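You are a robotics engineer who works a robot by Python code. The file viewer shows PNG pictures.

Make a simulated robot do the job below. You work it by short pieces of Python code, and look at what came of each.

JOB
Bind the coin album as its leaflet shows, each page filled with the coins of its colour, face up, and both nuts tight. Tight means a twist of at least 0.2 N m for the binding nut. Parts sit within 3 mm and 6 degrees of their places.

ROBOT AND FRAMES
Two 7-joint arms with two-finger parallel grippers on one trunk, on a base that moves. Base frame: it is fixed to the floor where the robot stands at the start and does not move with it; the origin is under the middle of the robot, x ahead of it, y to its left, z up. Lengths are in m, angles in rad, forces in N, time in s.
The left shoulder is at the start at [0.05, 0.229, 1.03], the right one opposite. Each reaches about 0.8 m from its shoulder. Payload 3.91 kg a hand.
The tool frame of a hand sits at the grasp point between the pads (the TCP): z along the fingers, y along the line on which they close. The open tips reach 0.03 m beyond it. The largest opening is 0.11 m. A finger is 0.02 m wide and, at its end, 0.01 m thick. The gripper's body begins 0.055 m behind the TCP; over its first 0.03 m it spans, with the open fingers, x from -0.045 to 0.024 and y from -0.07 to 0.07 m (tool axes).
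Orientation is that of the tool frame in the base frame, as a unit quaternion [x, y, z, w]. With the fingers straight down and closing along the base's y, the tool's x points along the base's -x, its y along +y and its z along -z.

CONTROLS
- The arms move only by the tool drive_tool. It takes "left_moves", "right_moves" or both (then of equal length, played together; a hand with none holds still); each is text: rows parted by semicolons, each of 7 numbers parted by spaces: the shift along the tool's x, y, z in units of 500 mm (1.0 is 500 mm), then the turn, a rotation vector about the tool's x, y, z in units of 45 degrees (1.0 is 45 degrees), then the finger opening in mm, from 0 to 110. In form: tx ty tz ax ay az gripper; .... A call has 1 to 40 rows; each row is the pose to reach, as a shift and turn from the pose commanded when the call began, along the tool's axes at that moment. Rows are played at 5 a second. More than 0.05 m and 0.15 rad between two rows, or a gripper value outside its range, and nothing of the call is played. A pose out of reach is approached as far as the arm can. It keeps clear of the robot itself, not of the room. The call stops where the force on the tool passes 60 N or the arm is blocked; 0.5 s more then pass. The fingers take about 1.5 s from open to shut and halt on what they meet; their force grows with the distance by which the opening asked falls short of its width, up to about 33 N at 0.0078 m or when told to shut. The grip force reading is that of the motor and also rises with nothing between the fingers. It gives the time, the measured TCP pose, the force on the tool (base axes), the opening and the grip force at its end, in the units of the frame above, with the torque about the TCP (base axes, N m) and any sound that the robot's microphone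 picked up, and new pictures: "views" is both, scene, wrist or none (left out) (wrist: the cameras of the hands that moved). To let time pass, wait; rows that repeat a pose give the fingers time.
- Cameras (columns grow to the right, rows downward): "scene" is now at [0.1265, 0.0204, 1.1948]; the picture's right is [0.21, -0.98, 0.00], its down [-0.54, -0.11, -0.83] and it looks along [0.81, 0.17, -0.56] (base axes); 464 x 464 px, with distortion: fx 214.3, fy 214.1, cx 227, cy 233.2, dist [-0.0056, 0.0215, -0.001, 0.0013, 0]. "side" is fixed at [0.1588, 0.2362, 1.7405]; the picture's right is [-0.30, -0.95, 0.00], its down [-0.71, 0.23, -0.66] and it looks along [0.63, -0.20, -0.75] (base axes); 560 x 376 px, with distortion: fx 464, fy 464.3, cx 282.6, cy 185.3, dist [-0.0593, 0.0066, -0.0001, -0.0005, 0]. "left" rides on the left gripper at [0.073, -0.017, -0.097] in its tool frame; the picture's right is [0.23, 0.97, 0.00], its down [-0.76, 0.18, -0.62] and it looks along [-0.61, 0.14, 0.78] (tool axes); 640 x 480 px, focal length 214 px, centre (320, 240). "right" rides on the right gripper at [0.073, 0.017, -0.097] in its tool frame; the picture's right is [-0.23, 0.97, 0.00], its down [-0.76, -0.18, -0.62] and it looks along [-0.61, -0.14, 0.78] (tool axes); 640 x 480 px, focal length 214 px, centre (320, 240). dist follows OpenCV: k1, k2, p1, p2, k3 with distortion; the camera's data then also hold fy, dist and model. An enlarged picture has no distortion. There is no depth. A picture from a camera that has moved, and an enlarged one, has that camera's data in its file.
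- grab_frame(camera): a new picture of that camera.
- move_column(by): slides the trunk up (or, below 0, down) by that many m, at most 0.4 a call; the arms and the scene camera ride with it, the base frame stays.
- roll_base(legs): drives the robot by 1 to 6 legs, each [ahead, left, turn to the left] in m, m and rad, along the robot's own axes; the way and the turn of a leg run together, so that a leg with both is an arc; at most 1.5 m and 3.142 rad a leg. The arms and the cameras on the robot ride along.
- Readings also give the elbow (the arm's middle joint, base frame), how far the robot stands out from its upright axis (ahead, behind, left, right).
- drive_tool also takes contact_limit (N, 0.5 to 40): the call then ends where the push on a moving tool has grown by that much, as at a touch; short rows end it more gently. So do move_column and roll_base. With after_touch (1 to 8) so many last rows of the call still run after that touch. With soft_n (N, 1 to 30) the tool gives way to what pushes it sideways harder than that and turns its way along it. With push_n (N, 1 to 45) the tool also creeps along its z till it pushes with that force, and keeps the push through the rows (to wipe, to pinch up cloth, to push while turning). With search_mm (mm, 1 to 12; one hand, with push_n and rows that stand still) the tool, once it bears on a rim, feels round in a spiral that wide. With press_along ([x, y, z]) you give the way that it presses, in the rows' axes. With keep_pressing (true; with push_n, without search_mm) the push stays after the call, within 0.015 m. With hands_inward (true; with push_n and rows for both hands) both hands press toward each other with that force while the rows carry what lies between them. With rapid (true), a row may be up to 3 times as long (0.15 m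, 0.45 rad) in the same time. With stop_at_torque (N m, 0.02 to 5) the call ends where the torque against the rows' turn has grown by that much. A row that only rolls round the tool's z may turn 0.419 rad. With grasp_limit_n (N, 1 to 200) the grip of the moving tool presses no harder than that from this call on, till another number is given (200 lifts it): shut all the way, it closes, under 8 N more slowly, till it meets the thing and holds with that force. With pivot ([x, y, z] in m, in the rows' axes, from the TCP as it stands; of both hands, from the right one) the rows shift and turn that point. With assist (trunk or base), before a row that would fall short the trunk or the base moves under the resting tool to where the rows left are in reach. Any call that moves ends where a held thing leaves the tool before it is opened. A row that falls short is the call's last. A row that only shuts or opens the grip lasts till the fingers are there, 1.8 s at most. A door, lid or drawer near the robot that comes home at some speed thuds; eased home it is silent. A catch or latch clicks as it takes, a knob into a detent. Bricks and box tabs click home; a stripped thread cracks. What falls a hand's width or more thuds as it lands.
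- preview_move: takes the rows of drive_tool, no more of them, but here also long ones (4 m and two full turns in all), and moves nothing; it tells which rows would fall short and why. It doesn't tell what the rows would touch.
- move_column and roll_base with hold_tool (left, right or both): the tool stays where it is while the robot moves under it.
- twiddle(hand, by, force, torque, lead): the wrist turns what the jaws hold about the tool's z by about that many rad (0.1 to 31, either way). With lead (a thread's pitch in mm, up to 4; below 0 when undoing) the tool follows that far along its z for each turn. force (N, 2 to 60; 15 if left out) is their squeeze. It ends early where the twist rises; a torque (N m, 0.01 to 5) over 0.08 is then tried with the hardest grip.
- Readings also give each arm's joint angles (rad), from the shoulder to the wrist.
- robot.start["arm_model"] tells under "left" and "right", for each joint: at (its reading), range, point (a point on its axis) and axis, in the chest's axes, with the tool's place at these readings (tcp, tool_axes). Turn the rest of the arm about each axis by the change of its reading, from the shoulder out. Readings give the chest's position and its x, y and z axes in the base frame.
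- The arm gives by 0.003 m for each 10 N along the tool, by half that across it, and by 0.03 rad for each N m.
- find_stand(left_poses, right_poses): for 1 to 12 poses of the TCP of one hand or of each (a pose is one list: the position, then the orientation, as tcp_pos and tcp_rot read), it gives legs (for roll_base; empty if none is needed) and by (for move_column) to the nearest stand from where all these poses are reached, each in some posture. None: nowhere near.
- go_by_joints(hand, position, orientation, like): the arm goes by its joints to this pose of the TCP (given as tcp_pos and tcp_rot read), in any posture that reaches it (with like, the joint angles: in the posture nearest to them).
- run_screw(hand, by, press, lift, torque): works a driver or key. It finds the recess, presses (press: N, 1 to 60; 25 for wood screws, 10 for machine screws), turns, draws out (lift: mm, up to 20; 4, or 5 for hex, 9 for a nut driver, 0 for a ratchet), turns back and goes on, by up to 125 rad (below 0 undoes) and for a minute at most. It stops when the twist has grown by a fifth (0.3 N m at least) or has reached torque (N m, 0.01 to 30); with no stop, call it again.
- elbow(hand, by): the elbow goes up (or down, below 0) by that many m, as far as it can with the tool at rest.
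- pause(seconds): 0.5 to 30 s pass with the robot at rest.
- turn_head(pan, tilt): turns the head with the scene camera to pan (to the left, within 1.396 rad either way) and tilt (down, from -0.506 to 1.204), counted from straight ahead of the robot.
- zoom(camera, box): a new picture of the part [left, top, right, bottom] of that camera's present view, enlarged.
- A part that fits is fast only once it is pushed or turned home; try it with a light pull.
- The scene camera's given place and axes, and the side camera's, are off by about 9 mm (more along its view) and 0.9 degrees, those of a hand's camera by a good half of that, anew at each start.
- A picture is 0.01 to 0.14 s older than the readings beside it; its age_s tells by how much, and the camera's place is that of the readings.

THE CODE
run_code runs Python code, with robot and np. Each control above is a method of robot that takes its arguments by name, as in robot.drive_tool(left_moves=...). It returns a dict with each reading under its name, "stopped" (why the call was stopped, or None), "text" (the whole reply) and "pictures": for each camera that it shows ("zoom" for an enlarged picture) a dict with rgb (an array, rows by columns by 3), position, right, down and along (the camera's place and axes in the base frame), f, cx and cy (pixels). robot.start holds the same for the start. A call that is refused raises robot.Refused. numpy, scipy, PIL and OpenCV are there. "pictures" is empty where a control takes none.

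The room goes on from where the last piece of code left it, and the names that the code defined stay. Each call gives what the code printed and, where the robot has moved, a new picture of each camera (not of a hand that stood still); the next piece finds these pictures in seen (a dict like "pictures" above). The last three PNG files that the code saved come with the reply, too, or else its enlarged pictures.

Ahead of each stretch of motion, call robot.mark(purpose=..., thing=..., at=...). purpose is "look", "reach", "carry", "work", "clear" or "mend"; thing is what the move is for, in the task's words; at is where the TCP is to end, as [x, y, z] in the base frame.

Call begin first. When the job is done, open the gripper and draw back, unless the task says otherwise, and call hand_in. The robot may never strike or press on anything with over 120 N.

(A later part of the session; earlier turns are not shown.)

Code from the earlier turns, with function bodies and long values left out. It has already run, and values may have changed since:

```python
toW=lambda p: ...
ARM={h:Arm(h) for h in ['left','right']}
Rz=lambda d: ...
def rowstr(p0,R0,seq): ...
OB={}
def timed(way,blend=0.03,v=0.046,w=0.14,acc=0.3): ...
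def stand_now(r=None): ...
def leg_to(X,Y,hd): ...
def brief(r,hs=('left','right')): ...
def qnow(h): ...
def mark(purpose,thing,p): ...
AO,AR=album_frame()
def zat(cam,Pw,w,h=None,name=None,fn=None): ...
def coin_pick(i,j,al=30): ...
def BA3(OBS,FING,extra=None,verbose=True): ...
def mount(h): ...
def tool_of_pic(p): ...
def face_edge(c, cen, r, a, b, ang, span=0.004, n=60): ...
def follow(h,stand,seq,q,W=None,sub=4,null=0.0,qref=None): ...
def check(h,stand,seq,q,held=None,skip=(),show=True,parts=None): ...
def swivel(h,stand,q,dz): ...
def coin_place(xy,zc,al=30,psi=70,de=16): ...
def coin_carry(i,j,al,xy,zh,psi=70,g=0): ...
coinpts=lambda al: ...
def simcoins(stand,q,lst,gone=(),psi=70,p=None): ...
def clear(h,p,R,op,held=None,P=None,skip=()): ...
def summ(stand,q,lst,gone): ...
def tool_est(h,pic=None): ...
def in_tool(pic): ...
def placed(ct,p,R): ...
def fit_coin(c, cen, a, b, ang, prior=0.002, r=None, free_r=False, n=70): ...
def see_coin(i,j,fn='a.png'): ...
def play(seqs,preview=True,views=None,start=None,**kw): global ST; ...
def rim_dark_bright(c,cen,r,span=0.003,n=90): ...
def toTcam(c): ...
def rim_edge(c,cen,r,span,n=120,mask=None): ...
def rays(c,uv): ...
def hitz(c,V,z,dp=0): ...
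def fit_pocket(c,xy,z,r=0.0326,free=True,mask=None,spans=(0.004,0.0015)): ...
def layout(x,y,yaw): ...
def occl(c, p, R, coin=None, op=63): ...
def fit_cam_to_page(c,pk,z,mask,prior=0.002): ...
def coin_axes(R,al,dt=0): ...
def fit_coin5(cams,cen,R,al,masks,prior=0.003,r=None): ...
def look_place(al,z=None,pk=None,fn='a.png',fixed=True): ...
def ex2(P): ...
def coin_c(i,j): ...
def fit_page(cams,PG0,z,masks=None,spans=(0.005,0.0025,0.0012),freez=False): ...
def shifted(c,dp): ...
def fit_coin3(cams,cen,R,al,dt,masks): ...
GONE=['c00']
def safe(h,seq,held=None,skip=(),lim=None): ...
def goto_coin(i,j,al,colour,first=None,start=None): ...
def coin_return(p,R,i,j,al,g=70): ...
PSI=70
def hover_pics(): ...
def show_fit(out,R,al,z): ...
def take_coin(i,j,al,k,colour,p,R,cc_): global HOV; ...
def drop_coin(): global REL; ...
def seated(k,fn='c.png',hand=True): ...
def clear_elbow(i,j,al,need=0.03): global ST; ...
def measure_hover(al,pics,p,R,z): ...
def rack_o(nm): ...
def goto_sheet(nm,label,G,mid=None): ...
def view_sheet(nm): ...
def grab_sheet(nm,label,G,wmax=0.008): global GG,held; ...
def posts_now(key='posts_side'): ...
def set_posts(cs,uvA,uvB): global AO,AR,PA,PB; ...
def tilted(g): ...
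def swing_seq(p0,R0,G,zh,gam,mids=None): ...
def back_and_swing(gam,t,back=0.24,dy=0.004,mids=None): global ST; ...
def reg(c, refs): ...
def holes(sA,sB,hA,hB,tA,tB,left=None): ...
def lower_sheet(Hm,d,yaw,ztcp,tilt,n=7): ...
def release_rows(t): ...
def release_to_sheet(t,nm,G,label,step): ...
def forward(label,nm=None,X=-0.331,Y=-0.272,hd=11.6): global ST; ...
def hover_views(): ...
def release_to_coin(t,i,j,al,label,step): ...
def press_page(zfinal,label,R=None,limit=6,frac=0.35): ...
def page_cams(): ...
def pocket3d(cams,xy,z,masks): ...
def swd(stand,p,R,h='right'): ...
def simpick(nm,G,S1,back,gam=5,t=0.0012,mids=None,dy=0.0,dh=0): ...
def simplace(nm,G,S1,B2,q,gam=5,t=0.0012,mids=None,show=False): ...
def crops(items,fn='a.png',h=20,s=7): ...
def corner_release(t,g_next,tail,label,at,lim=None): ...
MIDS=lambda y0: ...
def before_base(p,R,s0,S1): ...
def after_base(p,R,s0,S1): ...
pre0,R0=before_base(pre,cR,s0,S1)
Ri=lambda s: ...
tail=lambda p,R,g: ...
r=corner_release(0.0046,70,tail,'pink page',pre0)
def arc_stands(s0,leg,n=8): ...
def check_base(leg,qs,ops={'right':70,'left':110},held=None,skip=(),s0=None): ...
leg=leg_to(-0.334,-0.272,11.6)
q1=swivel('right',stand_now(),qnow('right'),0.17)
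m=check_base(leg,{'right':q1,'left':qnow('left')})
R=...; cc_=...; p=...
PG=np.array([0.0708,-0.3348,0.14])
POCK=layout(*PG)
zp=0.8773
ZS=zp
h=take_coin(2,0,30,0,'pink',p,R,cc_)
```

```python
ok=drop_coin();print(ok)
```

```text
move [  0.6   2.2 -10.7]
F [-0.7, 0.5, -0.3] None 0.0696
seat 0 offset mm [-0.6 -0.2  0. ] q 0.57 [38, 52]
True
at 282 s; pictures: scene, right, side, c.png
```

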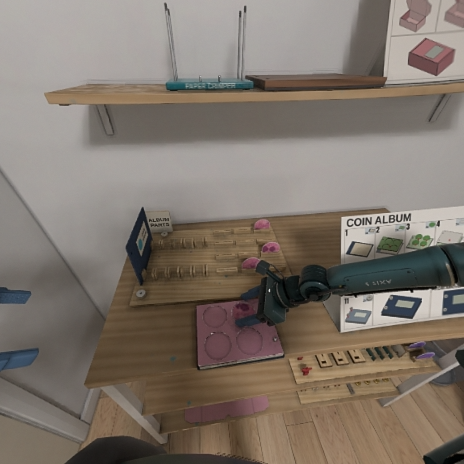

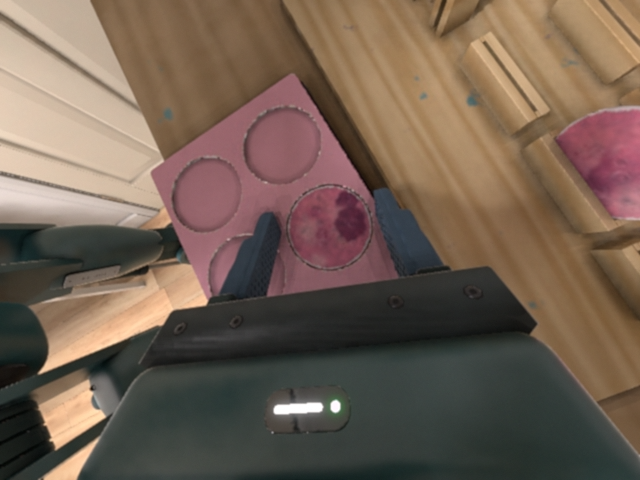

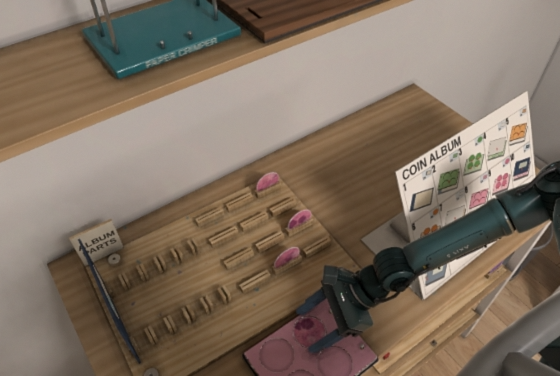

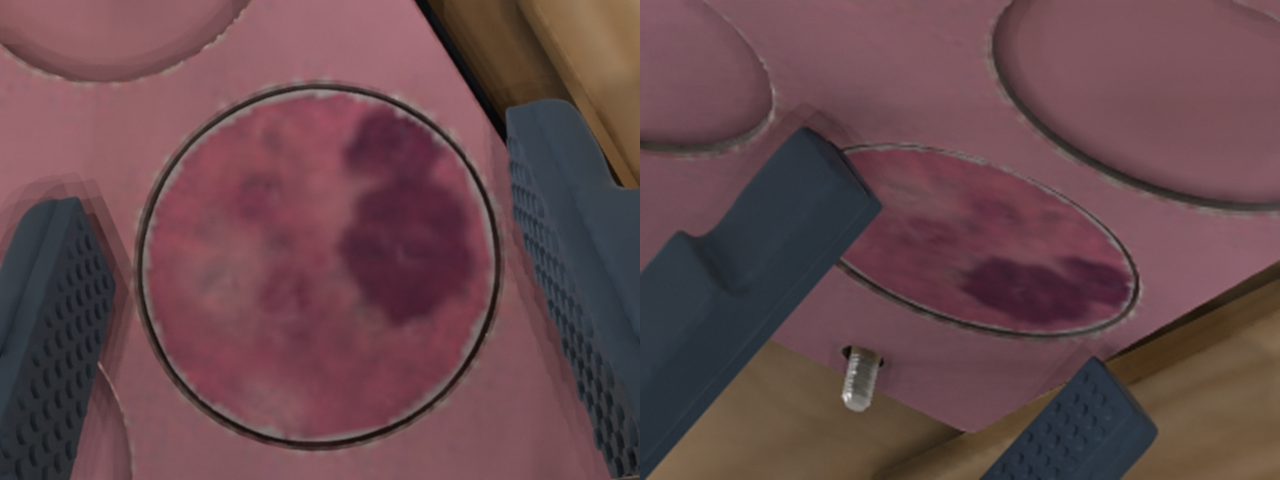

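```python
r=goto_coin(1,2,30,'pink')
if r is not None:
    dz=clear_elbow(1,2,30,need=0.035);print({k:(round(v[0],3),v[1]) for k,v in check.best.items()})
    p,R,cc_,q=see_coin(1,2)
```

```text
18 rows; err 0.0; marg 0.43 j3@17; fing 27 c01@15; body 52 leaflet@15; cam 103 leaflet@15; wrist 50 leaflet@17; arm 38 leaflet@17 | elb [-0.   -0.69  1.27]
t 286.5 stopped: None stand [-0.335 -0.272 11.66   1.265]
right T [ 0.2844 -0.5067  0.9611] z [ 0.5012 -0.019  -0.8651] w 0.0696 gf 0.0 F [-0.4 -0.3 -0.1] M [ 0.01 -0.   -0.01] q [1.625, 0.963, -2.1, 1.607, -2.11, 0.812, -1.934] elb [-0.   -0.69  1.27]
>> right joints allow a turn about the tool's z of: [5.236, -1.222]
elbow up by 0.06 clear 0.035
t 287.8 stopped: None stand [-0.335 -0.273 11.66   1.266]
right T [ 0.2842 -0.5067  0.9615] z [ 0.4999 -0.0173 -0.8659] w 0.0696 gf 0.1 F [-0.7  0.1  0.2] M [-0.   -0.01  0.01] q [1.892, 0.801, -2.545, 1.607, -2.023, 0.597, -1.751] elb [ 0.02 -0.65  1.32]
{'fing': (np.float64(0.017), 'tray'), 'body': (np.float64(0.023), 'c01'), 'cam': (np.float64(0.062), 'c01'), 'wrist': (np.float64(0.052), 'leaflet'), 'arm': (np.float64(0.035), 'leaflet')}
coin 1 2 offset mm [ 0.8 -0.5 -1.7] fit 0.69
at 288 s; pictures: scene, right, side, a.png
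```

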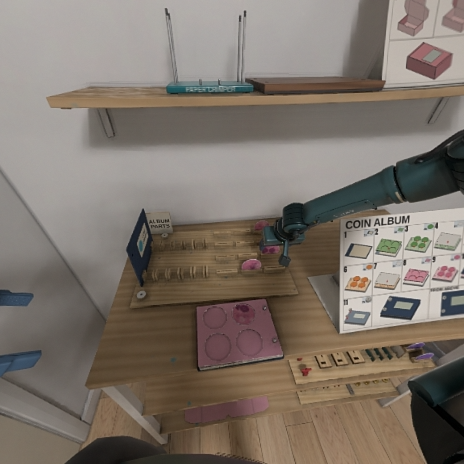

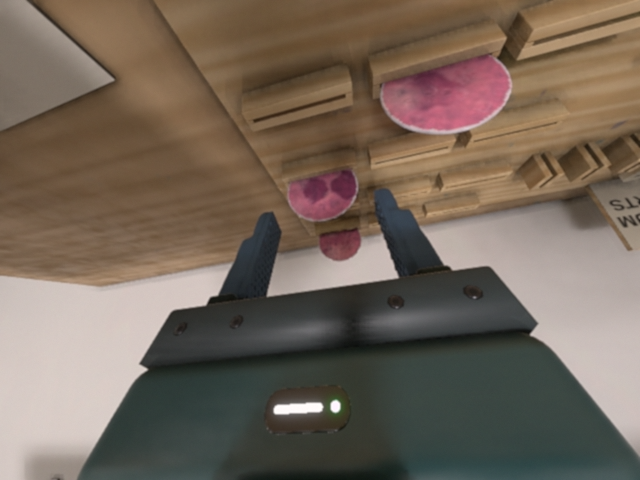

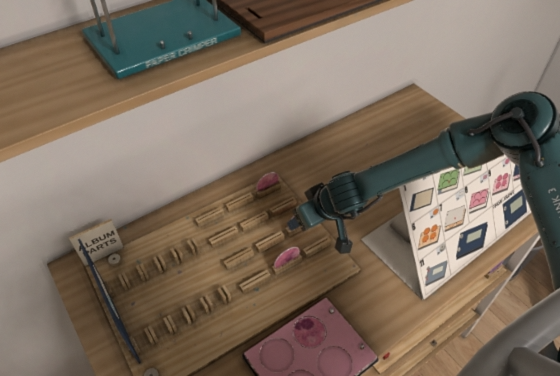

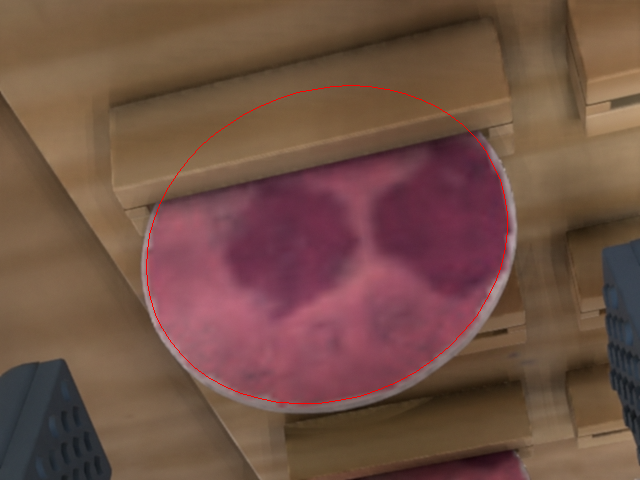

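```python
h=take_coin(1,2,30,1,'pink',p,R,cc_);print(h is not None)
```

```text
grip 0.0625 9.7 [-0.5, 1.3, 1.1] None
20 rows; err 0.0; marg 0.25 j3@0; fing 30 tray@19; body 61 tray@19; cam 103 leaflet@0; wrist 52 leaflet@0; held 18 c01@2; arm 46 leaflet@0 | elb [-0.02 -0.69  1.19]
t 295.0 stopped: None stand [-0.335 -0.272 11.66   1.264]
right T [ 0.1053 -0.3107  0.9165] z [ 0.2443  0.6487 -0.7207] w 0.0625 gf 9.9 F [-0.   0.5 -0.1] M [-0.02  0.01 -0.04] q [1.082, 0.986, -1.717, 1.977, -2.234, 0.433, 0.211] elb [-0.03 -0.69  1.18]
>> right joints allow a turn about the tool's z of: [3.84, -4.014]
in tool [-2.9 -0.5 22.1] tilt 0.2 q 0.75 | hand [ 0.1087 -0.2983  0.9   ] 43 [-0.3 -0.1  1.1] | fixed [ 0.1091 -0.2988  0.9008] 0.74 [36, 24, 39]
   [('side', [-0.7, 0.2, 1.2], 58), ('scene', [-0.4, 0.2, 1.1], 187), ('left', [-1.0, 2.8, 3.2], 166)]
pocket [ 0.1087 -0.2957]
True
at 295 s; pictures: scene, right, side, b.png, a.png
```

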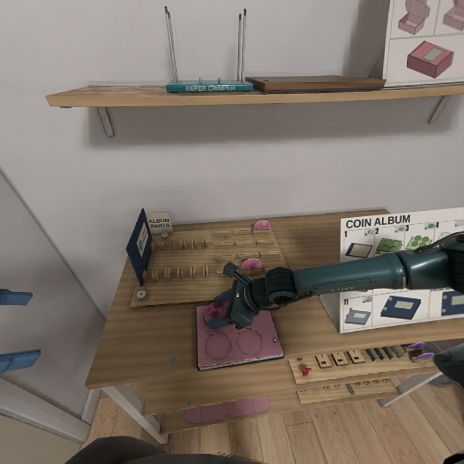

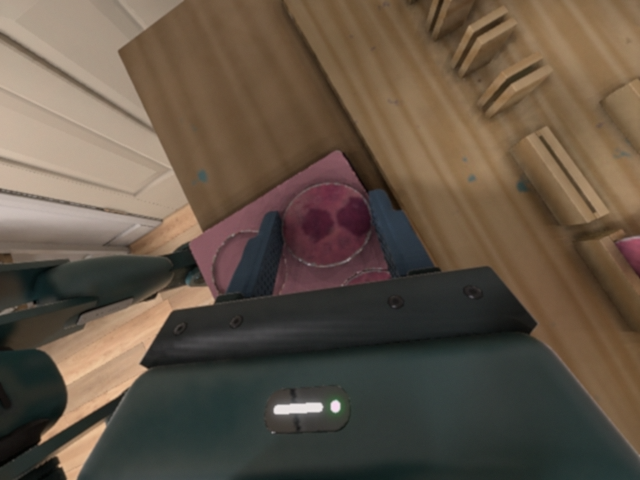

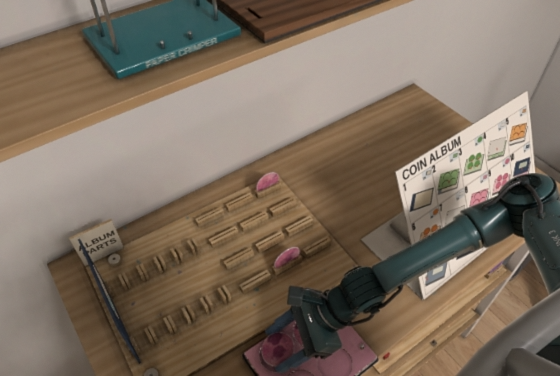

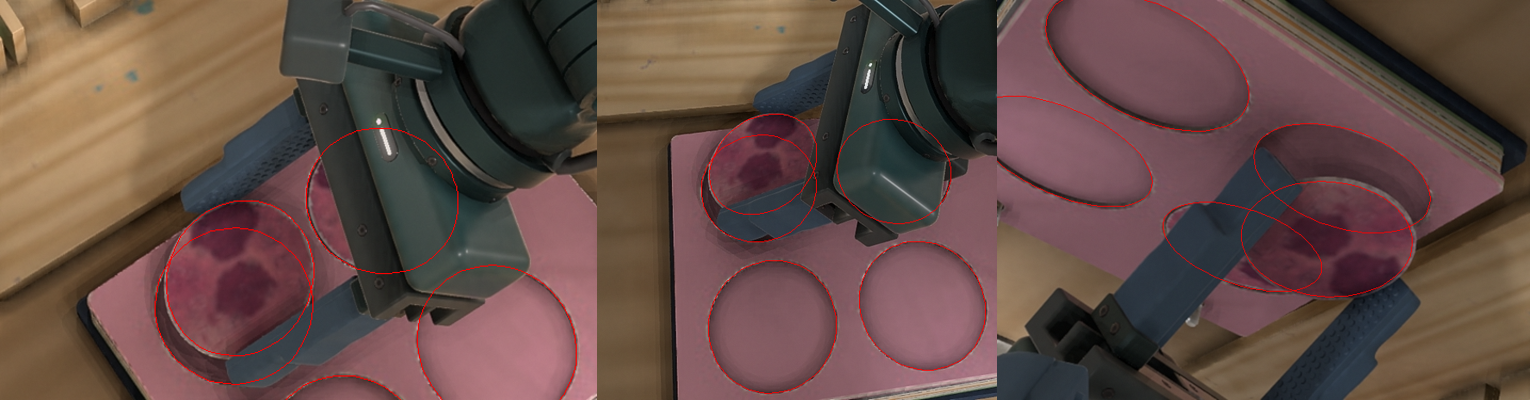

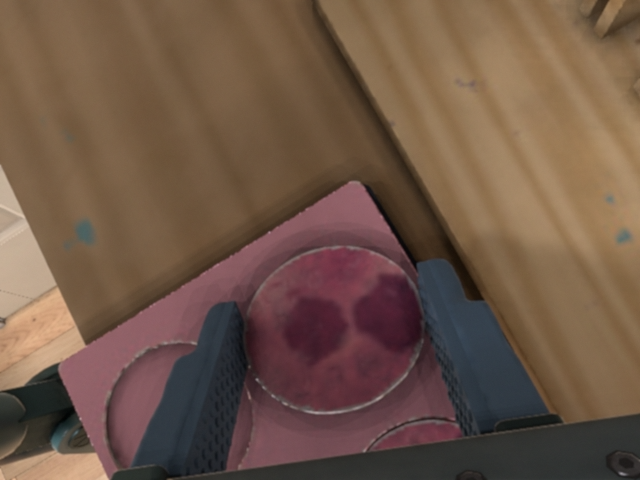

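```python
ok=drop_coin();print(ok)
p,R=tool_est('right')
for al in (38,40,42,44):
    seq=timed(coin_return(p,R,3,2,al),blend=0.02);cp,cR=coin_pick(3,2,al)
    sq=seq+timed([(seq[-1][0],seq[-1][1],70),(cp+[0.003,0,0],cR,70)])
    t=robot.preview_move(right_moves=rowstr(p,R,sq))['text'];print(al,t[:200],round(swd(stand_now(),cp,cR),3))
    q=check('right',stand_now(),seq[2:],qnow('right'),skip=GONE+['c32'])
    check('right',stand_now(),sq[len(seq):],q,skip=GONE+['c32'])
```

```text
move [  0.1   4.4 -10.3]
F [0.3, 0.5, 0.0] None 0.0697
seat 1 offset mm [-0.8 -0.3 -0.6] q 0.64 [31, 50]
True
38 every row is in reach 0.599
18 rows; err 0.0; marg 0.51 j4@0; fing 33 c01@10; body 75 album@0; cam 46 c01@17; wrist 77 leaflet@12; arm 29 leaflet@17 | elb [ 0.04 -0.61  1.23]
4 rows; err 0.1; marg 0.32 j7@3; fing 16 tray@3; body 75 tray@3; cam 34 c01@1; wrist 91 c01@3; arm 27 leaflet@0 | elb [ 0.05 -0.55  1.18]
40 every row is in reach 0.595
18 rows; err 0.0; marg 0.50 j3@15; fing 32 c01@10; body 75 album@0; cam 39 c01@17; wrist 75 leaflet@13; arm 27 leaflet@17 | elb [ 0.04 -0.62  1.23]
4 rows; err 0.1; marg 0.43 j7@3; fing 16 tray@3; body 72 tray@3; cam 29 c01@1; wrist 85 c01@3; arm 25 leaflet@0 | elb [ 0.05 -0.56  1.18]
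42 every row is in reach 0.592
18 rows; err 0.0; marg 0.47 j3@16; fing 31 c01@10; body 75 album@0; cam 32 c01@17; wrist 72 leaflet@13; arm 25 leaflet@16 | elb [ 0.04 -0.62  1.24]
4 rows; err 0.1; marg 0.48 j3@0; fing 16 tray@3; body 70 tray@3; cam 25 c01@1; wrist 79 c01@3; arm 24 leaflet@0 | elb [ 0.05 -0.56  1.19]
44 every row is in reach 0.589
19 rows; err 0.0; marg 0.45 j3@18; fing 29 c01@10; body 74 album@0; cam 25 c01@18; wrist 70 leaflet@15; arm 22 leaflet@17 | elb [ 0.04 -0.62  1.24]
4 rows; err 0.1; marg 0.45 j3@0; fing 16 tray@3; body 67 tray@3; cam 19 c01@0; wrist 74 c01@3; arm 23 leaflet@0 | elb [ 0.05 -0.57  1.19]
at 296 s; pictures: scene, right, side, c.png
```

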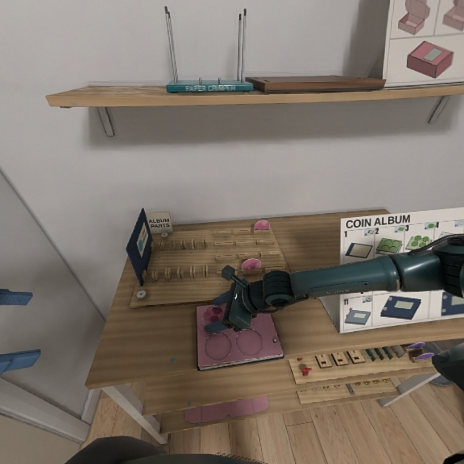

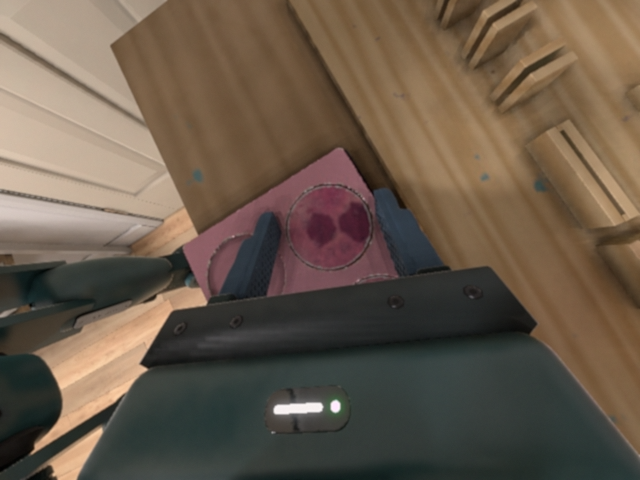

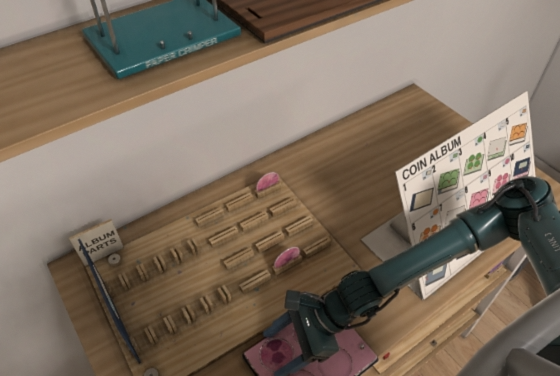

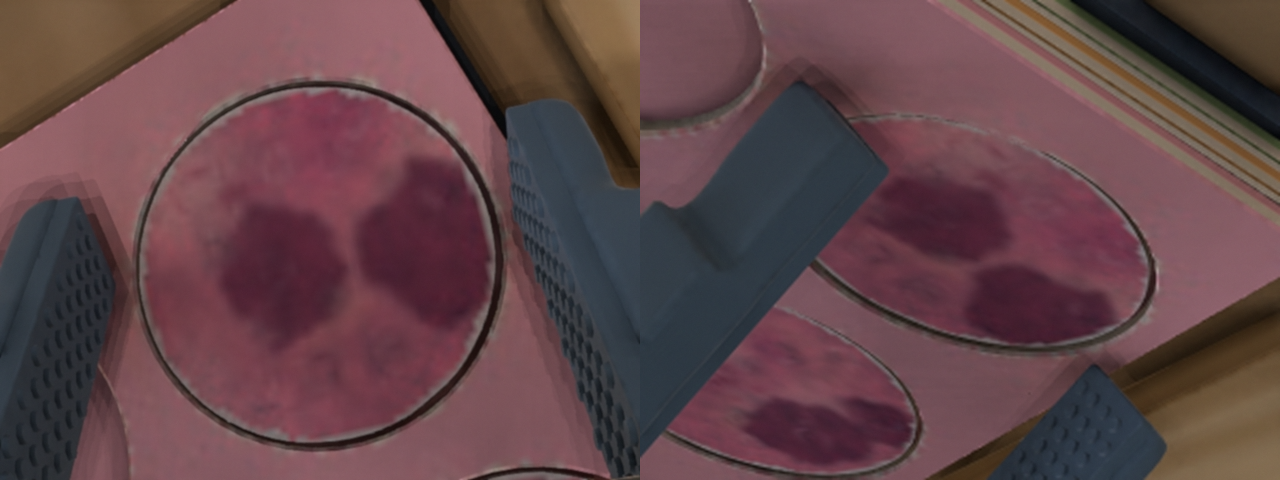

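```python
r=goto_coin(3,2,38,'pink')
if r is not None:
    dz=clear_elbow(3,2,38,need=0.024);print({k:(round(v[0],3),v[1]) for k,v in check.best.items()})
    p,R,cc_,q=see_coin(3,2)
    W=coin_carry(3,2,38,POCK[2],zp+0.021,PSI);cp,cR=coin_pick(3,2,38)
    check('right',stand_now(),timed([(p,R,63),(cp,cR,63)])+timed(W,blend=0.015),qnow('right'),skip=GONE+['c32','album'])
```

```text
18 rows; err 0.0; marg 0.51 j4@0; fing 33 c01@10; body 75 album@0; cam 46 c01@17; wrist 77 leaflet@12; arm 29 leaflet@17 | elb [ 0.04 -0.61  1.23]
t 300.8 stopped: None stand [-0.333 -0.273 11.66   1.264]
right T [ 0.4121 -0.5158  0.9573] z [ 0.6165 -0.0212 -0.7871] w 0.0697 gf 0.2 F [0.  0.9 0.7] M [-0.03  0.01  0.  ] q [1.484, 0.681, -2.028, 0.974, -1.883, 0.579, -2.258] elb [ 0.04 -0.61  1.23]
>> right joints allow a turn about the tool's z of: [5.585, -0.698]
elbow up by 0 clear 0.026
{'fing': (np.float64(0.016), 'tray'), 'body': (np.float64(0.075), 'tray'), 'cam': (np.float64(0.035), 'c01'), 'wrist': (np.float64(0.089), 'c01'), 'arm': (np.float64(0.026), 'leaflet')}
coin 3 2 offset mm [ 4.6 -1.1 -0.1] fit 0.51
25 rows; err 0.1; marg 0.23 j4@21; fing 16 tray@3; body 75 tray@3; cam 35 c01@1; wrist 89 c01@3; arm 26 leaflet@0 | elb [-0.08 -0.75  1.21]
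at 301 s; pictures: scene, right, side, a.png
```

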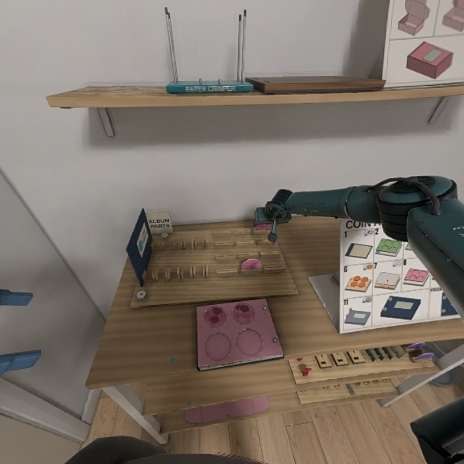

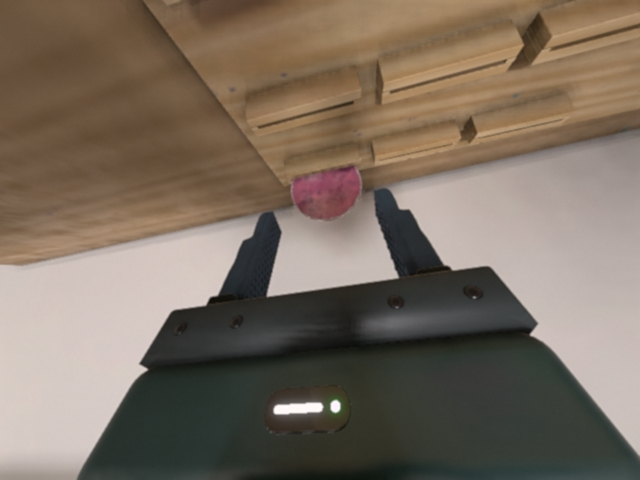

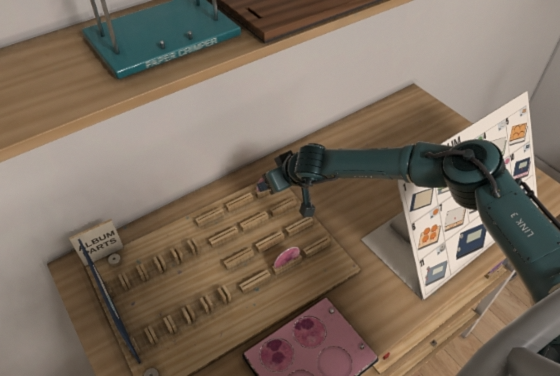

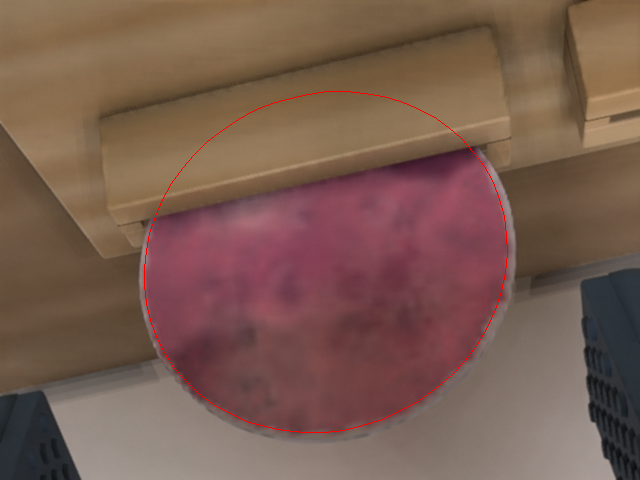

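```python
h=take_coin(3,2,38,2,'pink',p,R,cc_);print(h is not None)
```

```text
grip 0.0625 10.0 [-0.7, 0.3, 3.0] None
19 rows; err 0.0; marg 0.23 j4@15; fing 35 c01@5; body 84 leaflet@6; cam 73 c01@0; wrist 91 leaflet@3; held 21 c01@5; arm 41 leaflet@0 | elb [-0.08 -0.75  1.21]
t 307.9 stopped: None stand [-0.334 -0.273 11.66   1.268]
right T [ 0.0291 -0.382   0.9166] z [ 0.2033  0.5477 -0.8116] w 0.0625 gf 9.7 F [ 0.9  1.  -0.7] M [ 0.02 -0.02  0.04] q [1.131, 1.229, -1.883, 2.239, -2.388, 0.517, 0.307] elb [-0.08 -0.74  1.21]
>> right joints allow a turn about the tool's z of: [2.967, -3.84]
in tool [-4.  -0.  22.7] tilt 0.5 q 0.68 | hand [ 0.0321 -0.3726  0.8974] 269 [ 0.4 -0.3  1.1] | fixed [ 0.032  -0.3727  0.8961] 0.68 [25, 23, 46]
   [('side', [-0.3, -0.2, 0.0], 243), ('scene', [-0.6, 0.1, 1.1], 280), ('left', [-0.0, 0.3, 1.5], 265)]
pocket [ 0.0329 -0.3739]
True
at 308 s; pictures: scene, right, side, b.png, a.png
```

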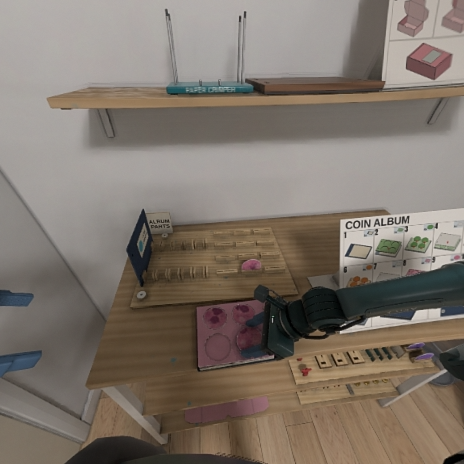

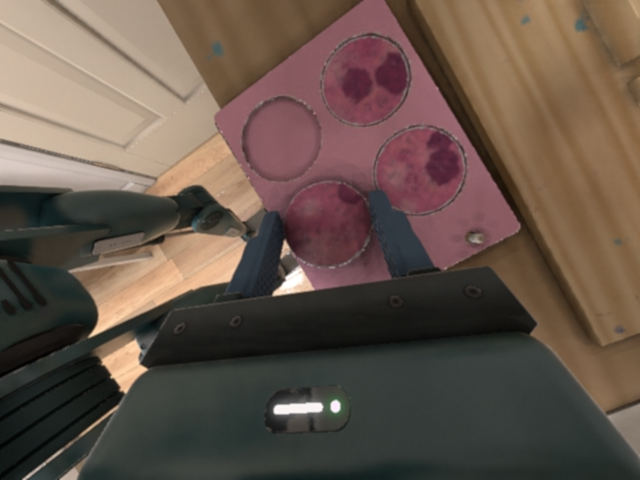

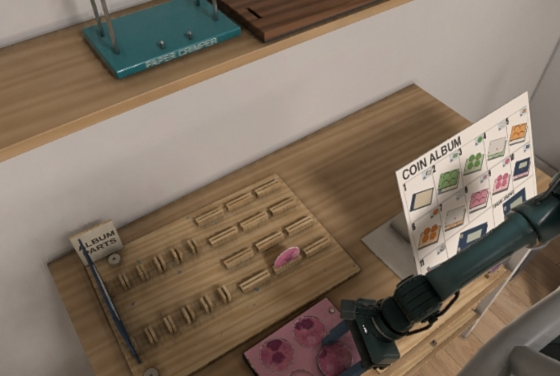

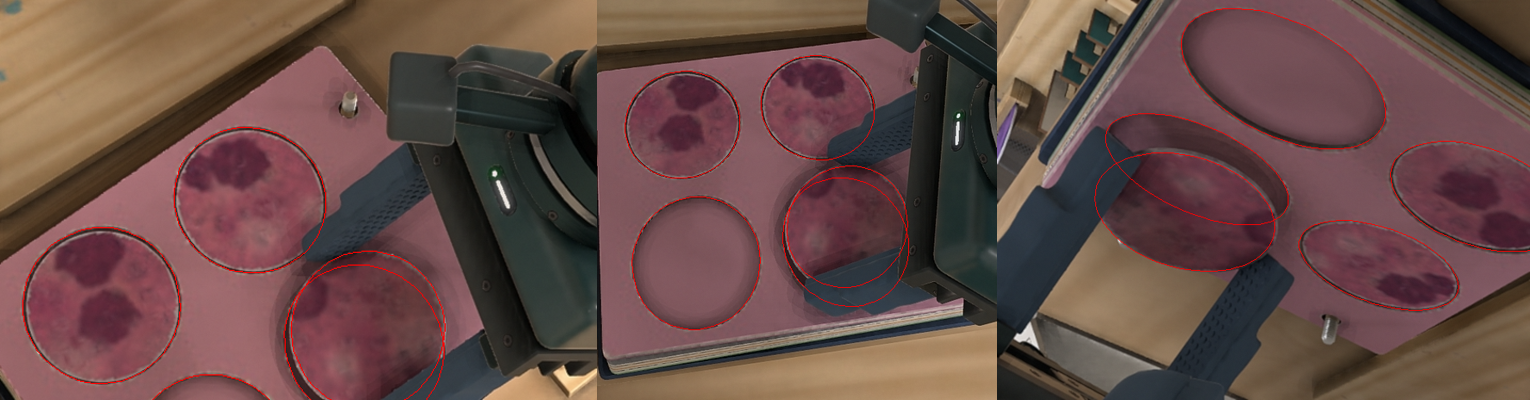

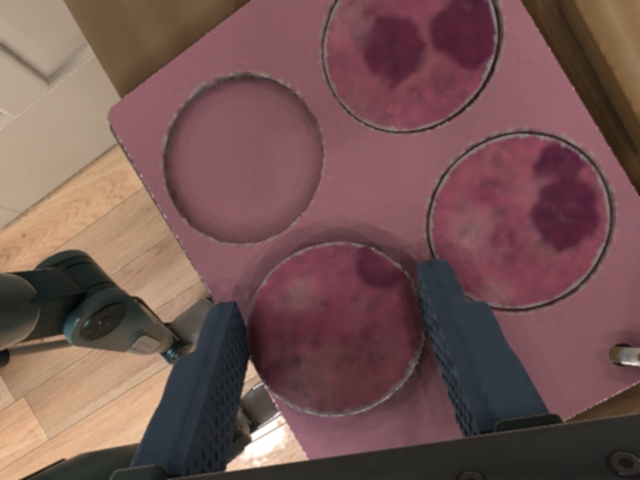

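```python
ok=drop_coin();print(ok)
```

```text
move [ 1.3  0.1 -7.5]
F [-0.2, -0.7, 0.2] None 0.0694
seat 2 offset mm [ 0.9  1.5 -0.2] q 0.67 [25, 56]
False
at 309 s; pictures: scene, right, side, c.png
```

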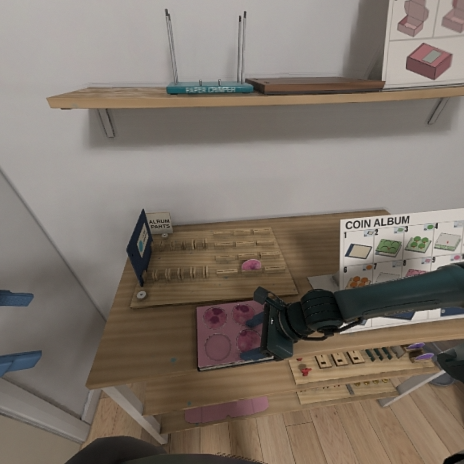

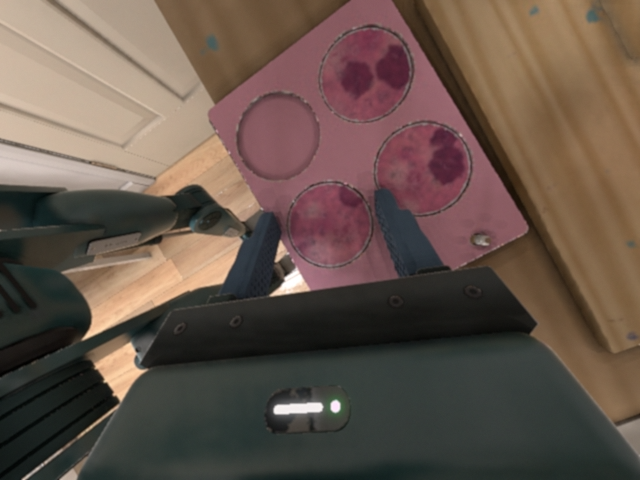

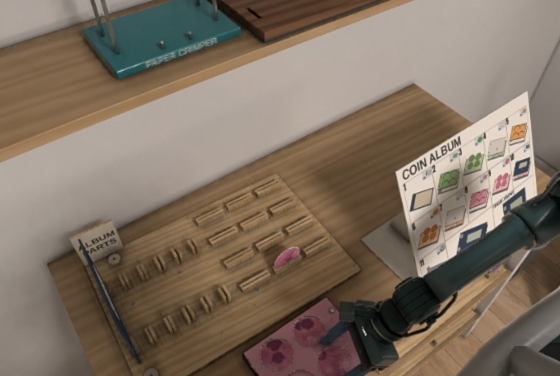

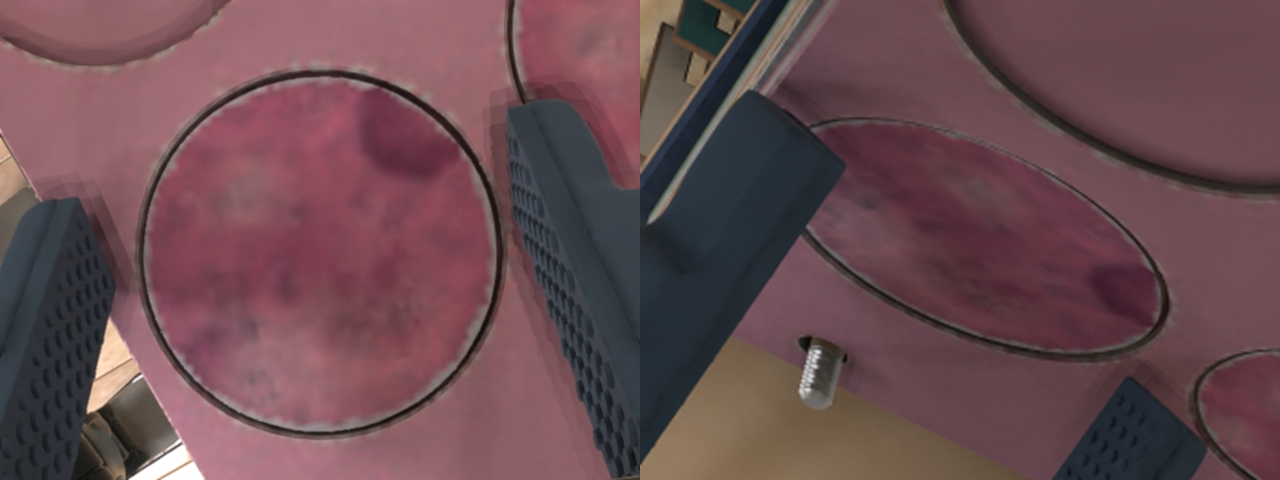

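```python
r=goto_coin(0,1,30,'pink')
if r is not None:
    p,R=tool_est('right');cp,cR=coin_pick(0,1,30)
    check('right',stand_now(),timed([(p,R,70),(cp,cR,70)]),qnow('right'),skip=GONE+['c01'])
    seated(2,hand=False);zat('scene',toW(np.r_[POCK[2],zp]),50,fn='b.png')
    p,R,cc_,q=see_coin(0,1)
```

```text
17 rows; err 0.0; marg 0.24 j4@0; fing 31 album@1; body 86 album@0; cam 108 album@16; wrist 131 leaflet@16; arm 108 leaflet@16 | elb [ 0.02 -0.66  1.28]
t 313.7 stopped: None stand [-0.334 -0.273 11.66   1.263]
right T [ 0.2234 -0.4294  0.9603] z [ 0.5023 -0.0242 -0.8644] w 0.0694 gf 0.1 F [-0.3 -0.2  1.2] M [-0.02  0.01  0.04] q [1.676, 0.853, -2.166, 1.861, -2.271, 0.976, -1.557] elb [ 0.02 -0.66  1.28]
>> right joints allow a turn about the tool's z of: [5.411, -1.571]
4 rows; err 0.0; marg 0.39 j3@3; fing 17 tray@3; body 84 tray@3; cam 64 album@3; wrist 115 album@3; arm 86 leaflet@3 | elb [ 0.03 -0.64  1.25]
seat 2 offset mm [ 0.3  1.5 -0.2] q 0.45 [72, 72]
coin 0 1 offset mm [-0.7 -0.8 -0.6] fit 0.7
at 314 s; pictures: scene, right, side, c.png, b.png, a.png
```

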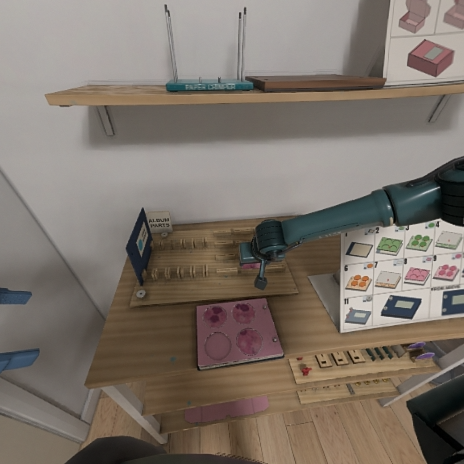

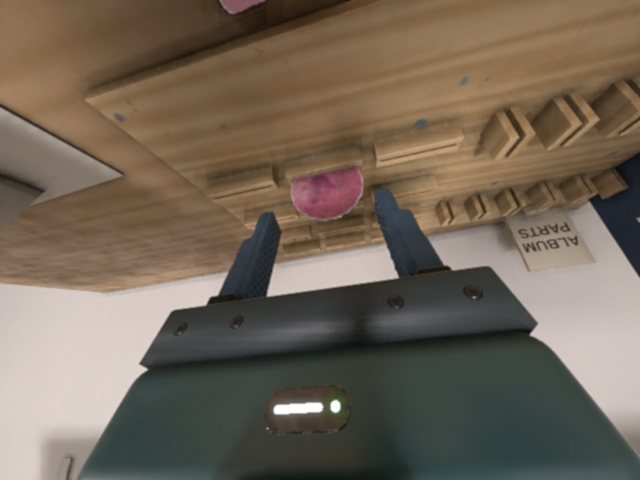

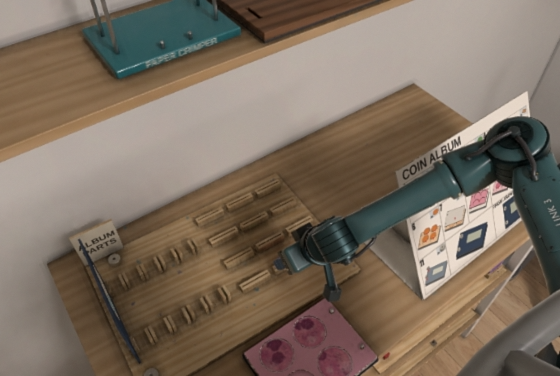

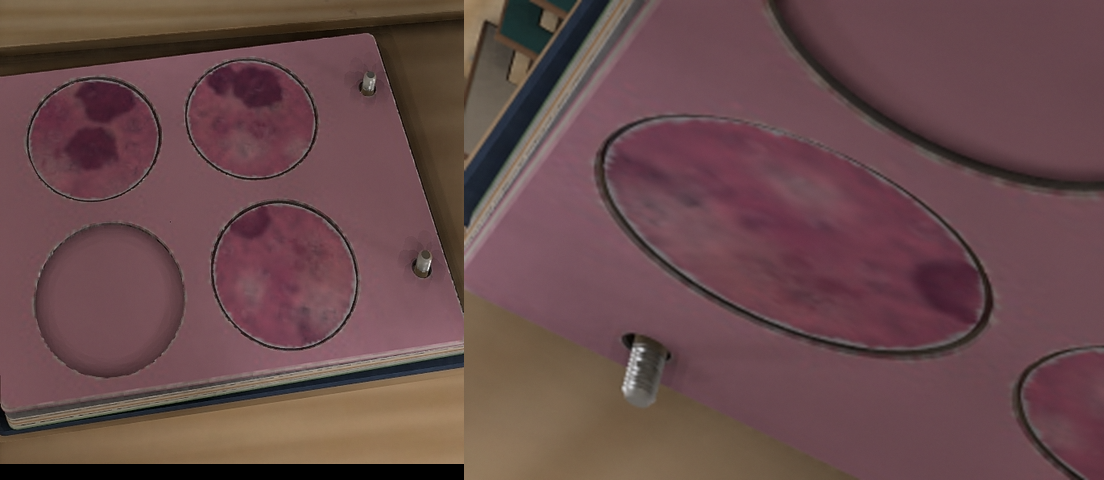

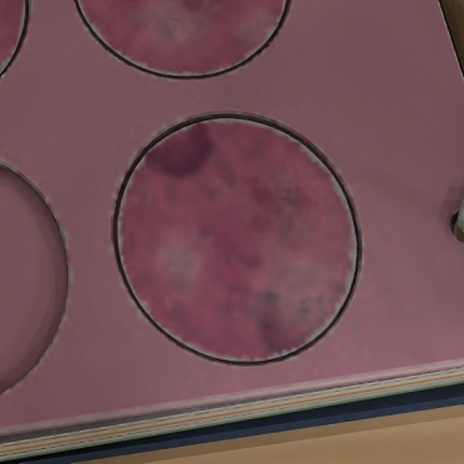

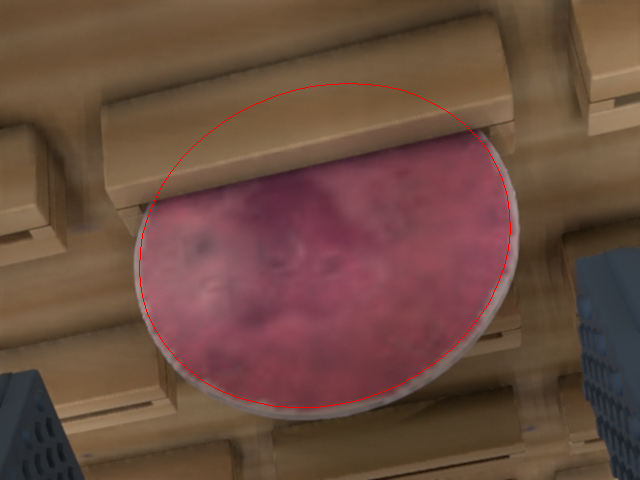

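```python
h=take_coin(0,1,30,3,'pink',p,R,cc_);print(h is not None)
```

```text
grip 0.0624 9.7 [0.6, 0.4, 0.2] None
19 rows; err 0.0; marg 0.24 j5@18; fing 48 tray@4; body 112 tray@18; cam 136 tray@0; wrist 132 leaflet@0; held 36 tray@5; arm 107 leaflet@0 | elb [-0.05 -0.71  1.16]
t 320.6 stopped: None stand [-0.334 -0.273 11.66   1.265]
right T [ 0.0268 -0.3091  0.9174] z [ 0.2341  0.6547 -0.7187] w 0.0624 gf 10.2 F [-0.3 -1.1  0.5] M [-0.03 -0.02 -0.01] q [0.869, 1.051, -1.623, 2.204, -2.609, 0.546, 0.482] elb [-0.06 -0.71  1.15]
>> right joints allow a turn about the tool's z of: [3.84, -3.84]
in tool [-2.6 -0.1 21.8] tilt -3.0 q 0.72 | hand [ 0.0322 -0.2965  0.9014] 114 [1.6 0.1 1.2] | fixed [ 0.0317 -0.2965  0.9012] 0.8 [12, 20, 44]
   [('side', [-1.0, 0.3, 2.2], 132), ('scene', [-0.0, 0.2, 0.4], 61), ('left', [-0.2, 0.7, 1.9], 178)]
pocket [ 0.0327 -0.2959]
True
at 321 s; pictures: scene, right, side, b.png, a.png
```

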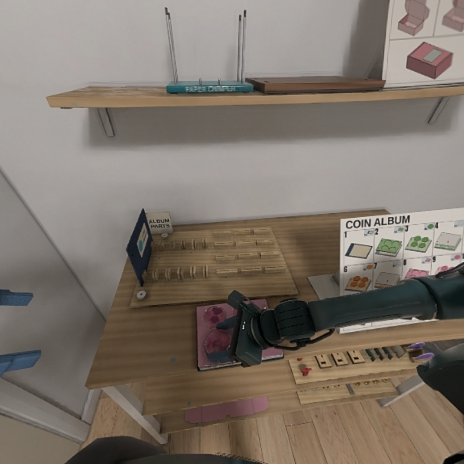

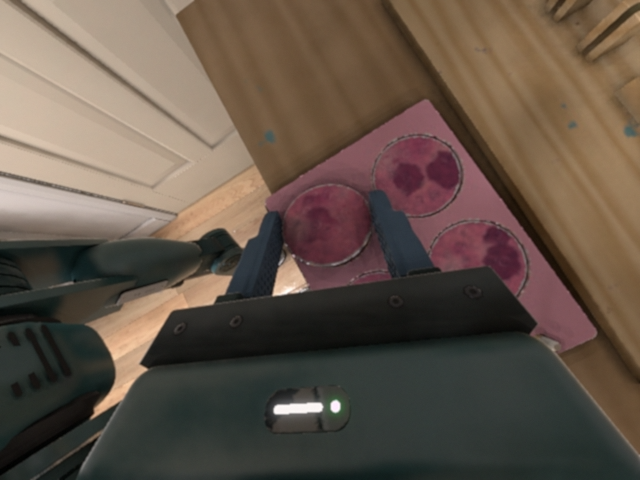

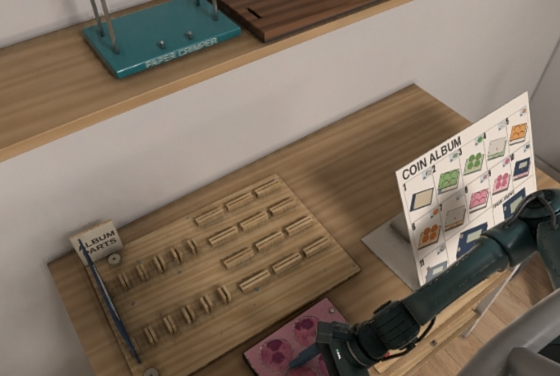

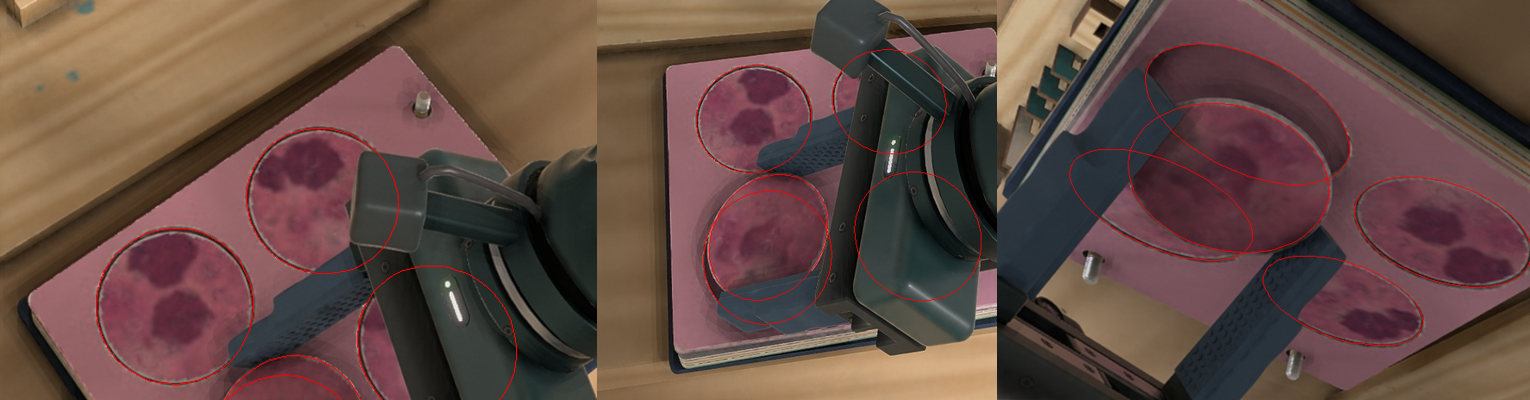

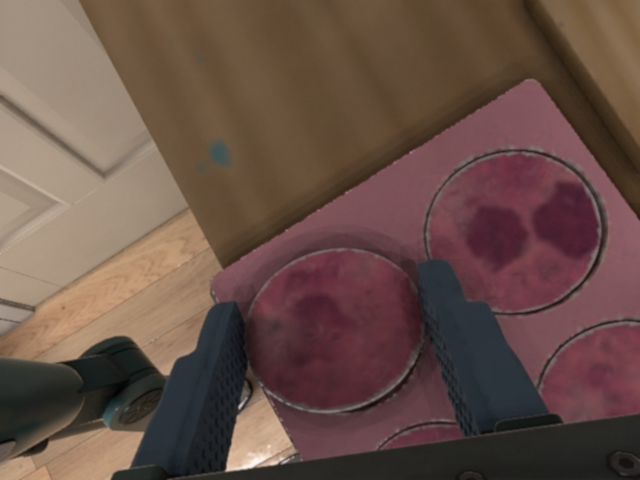

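```python
ok=drop_coin();print(ok)
```

```text
move [  1.2   1.9 -10.5]
F [0.1, -0.3, -0.3] None 0.0694
seat 3 offset mm [0.3 1.8 0.2] q 0.58 [21, 56]
False
at 322 s; pictures: scene, right, side, c.png
```

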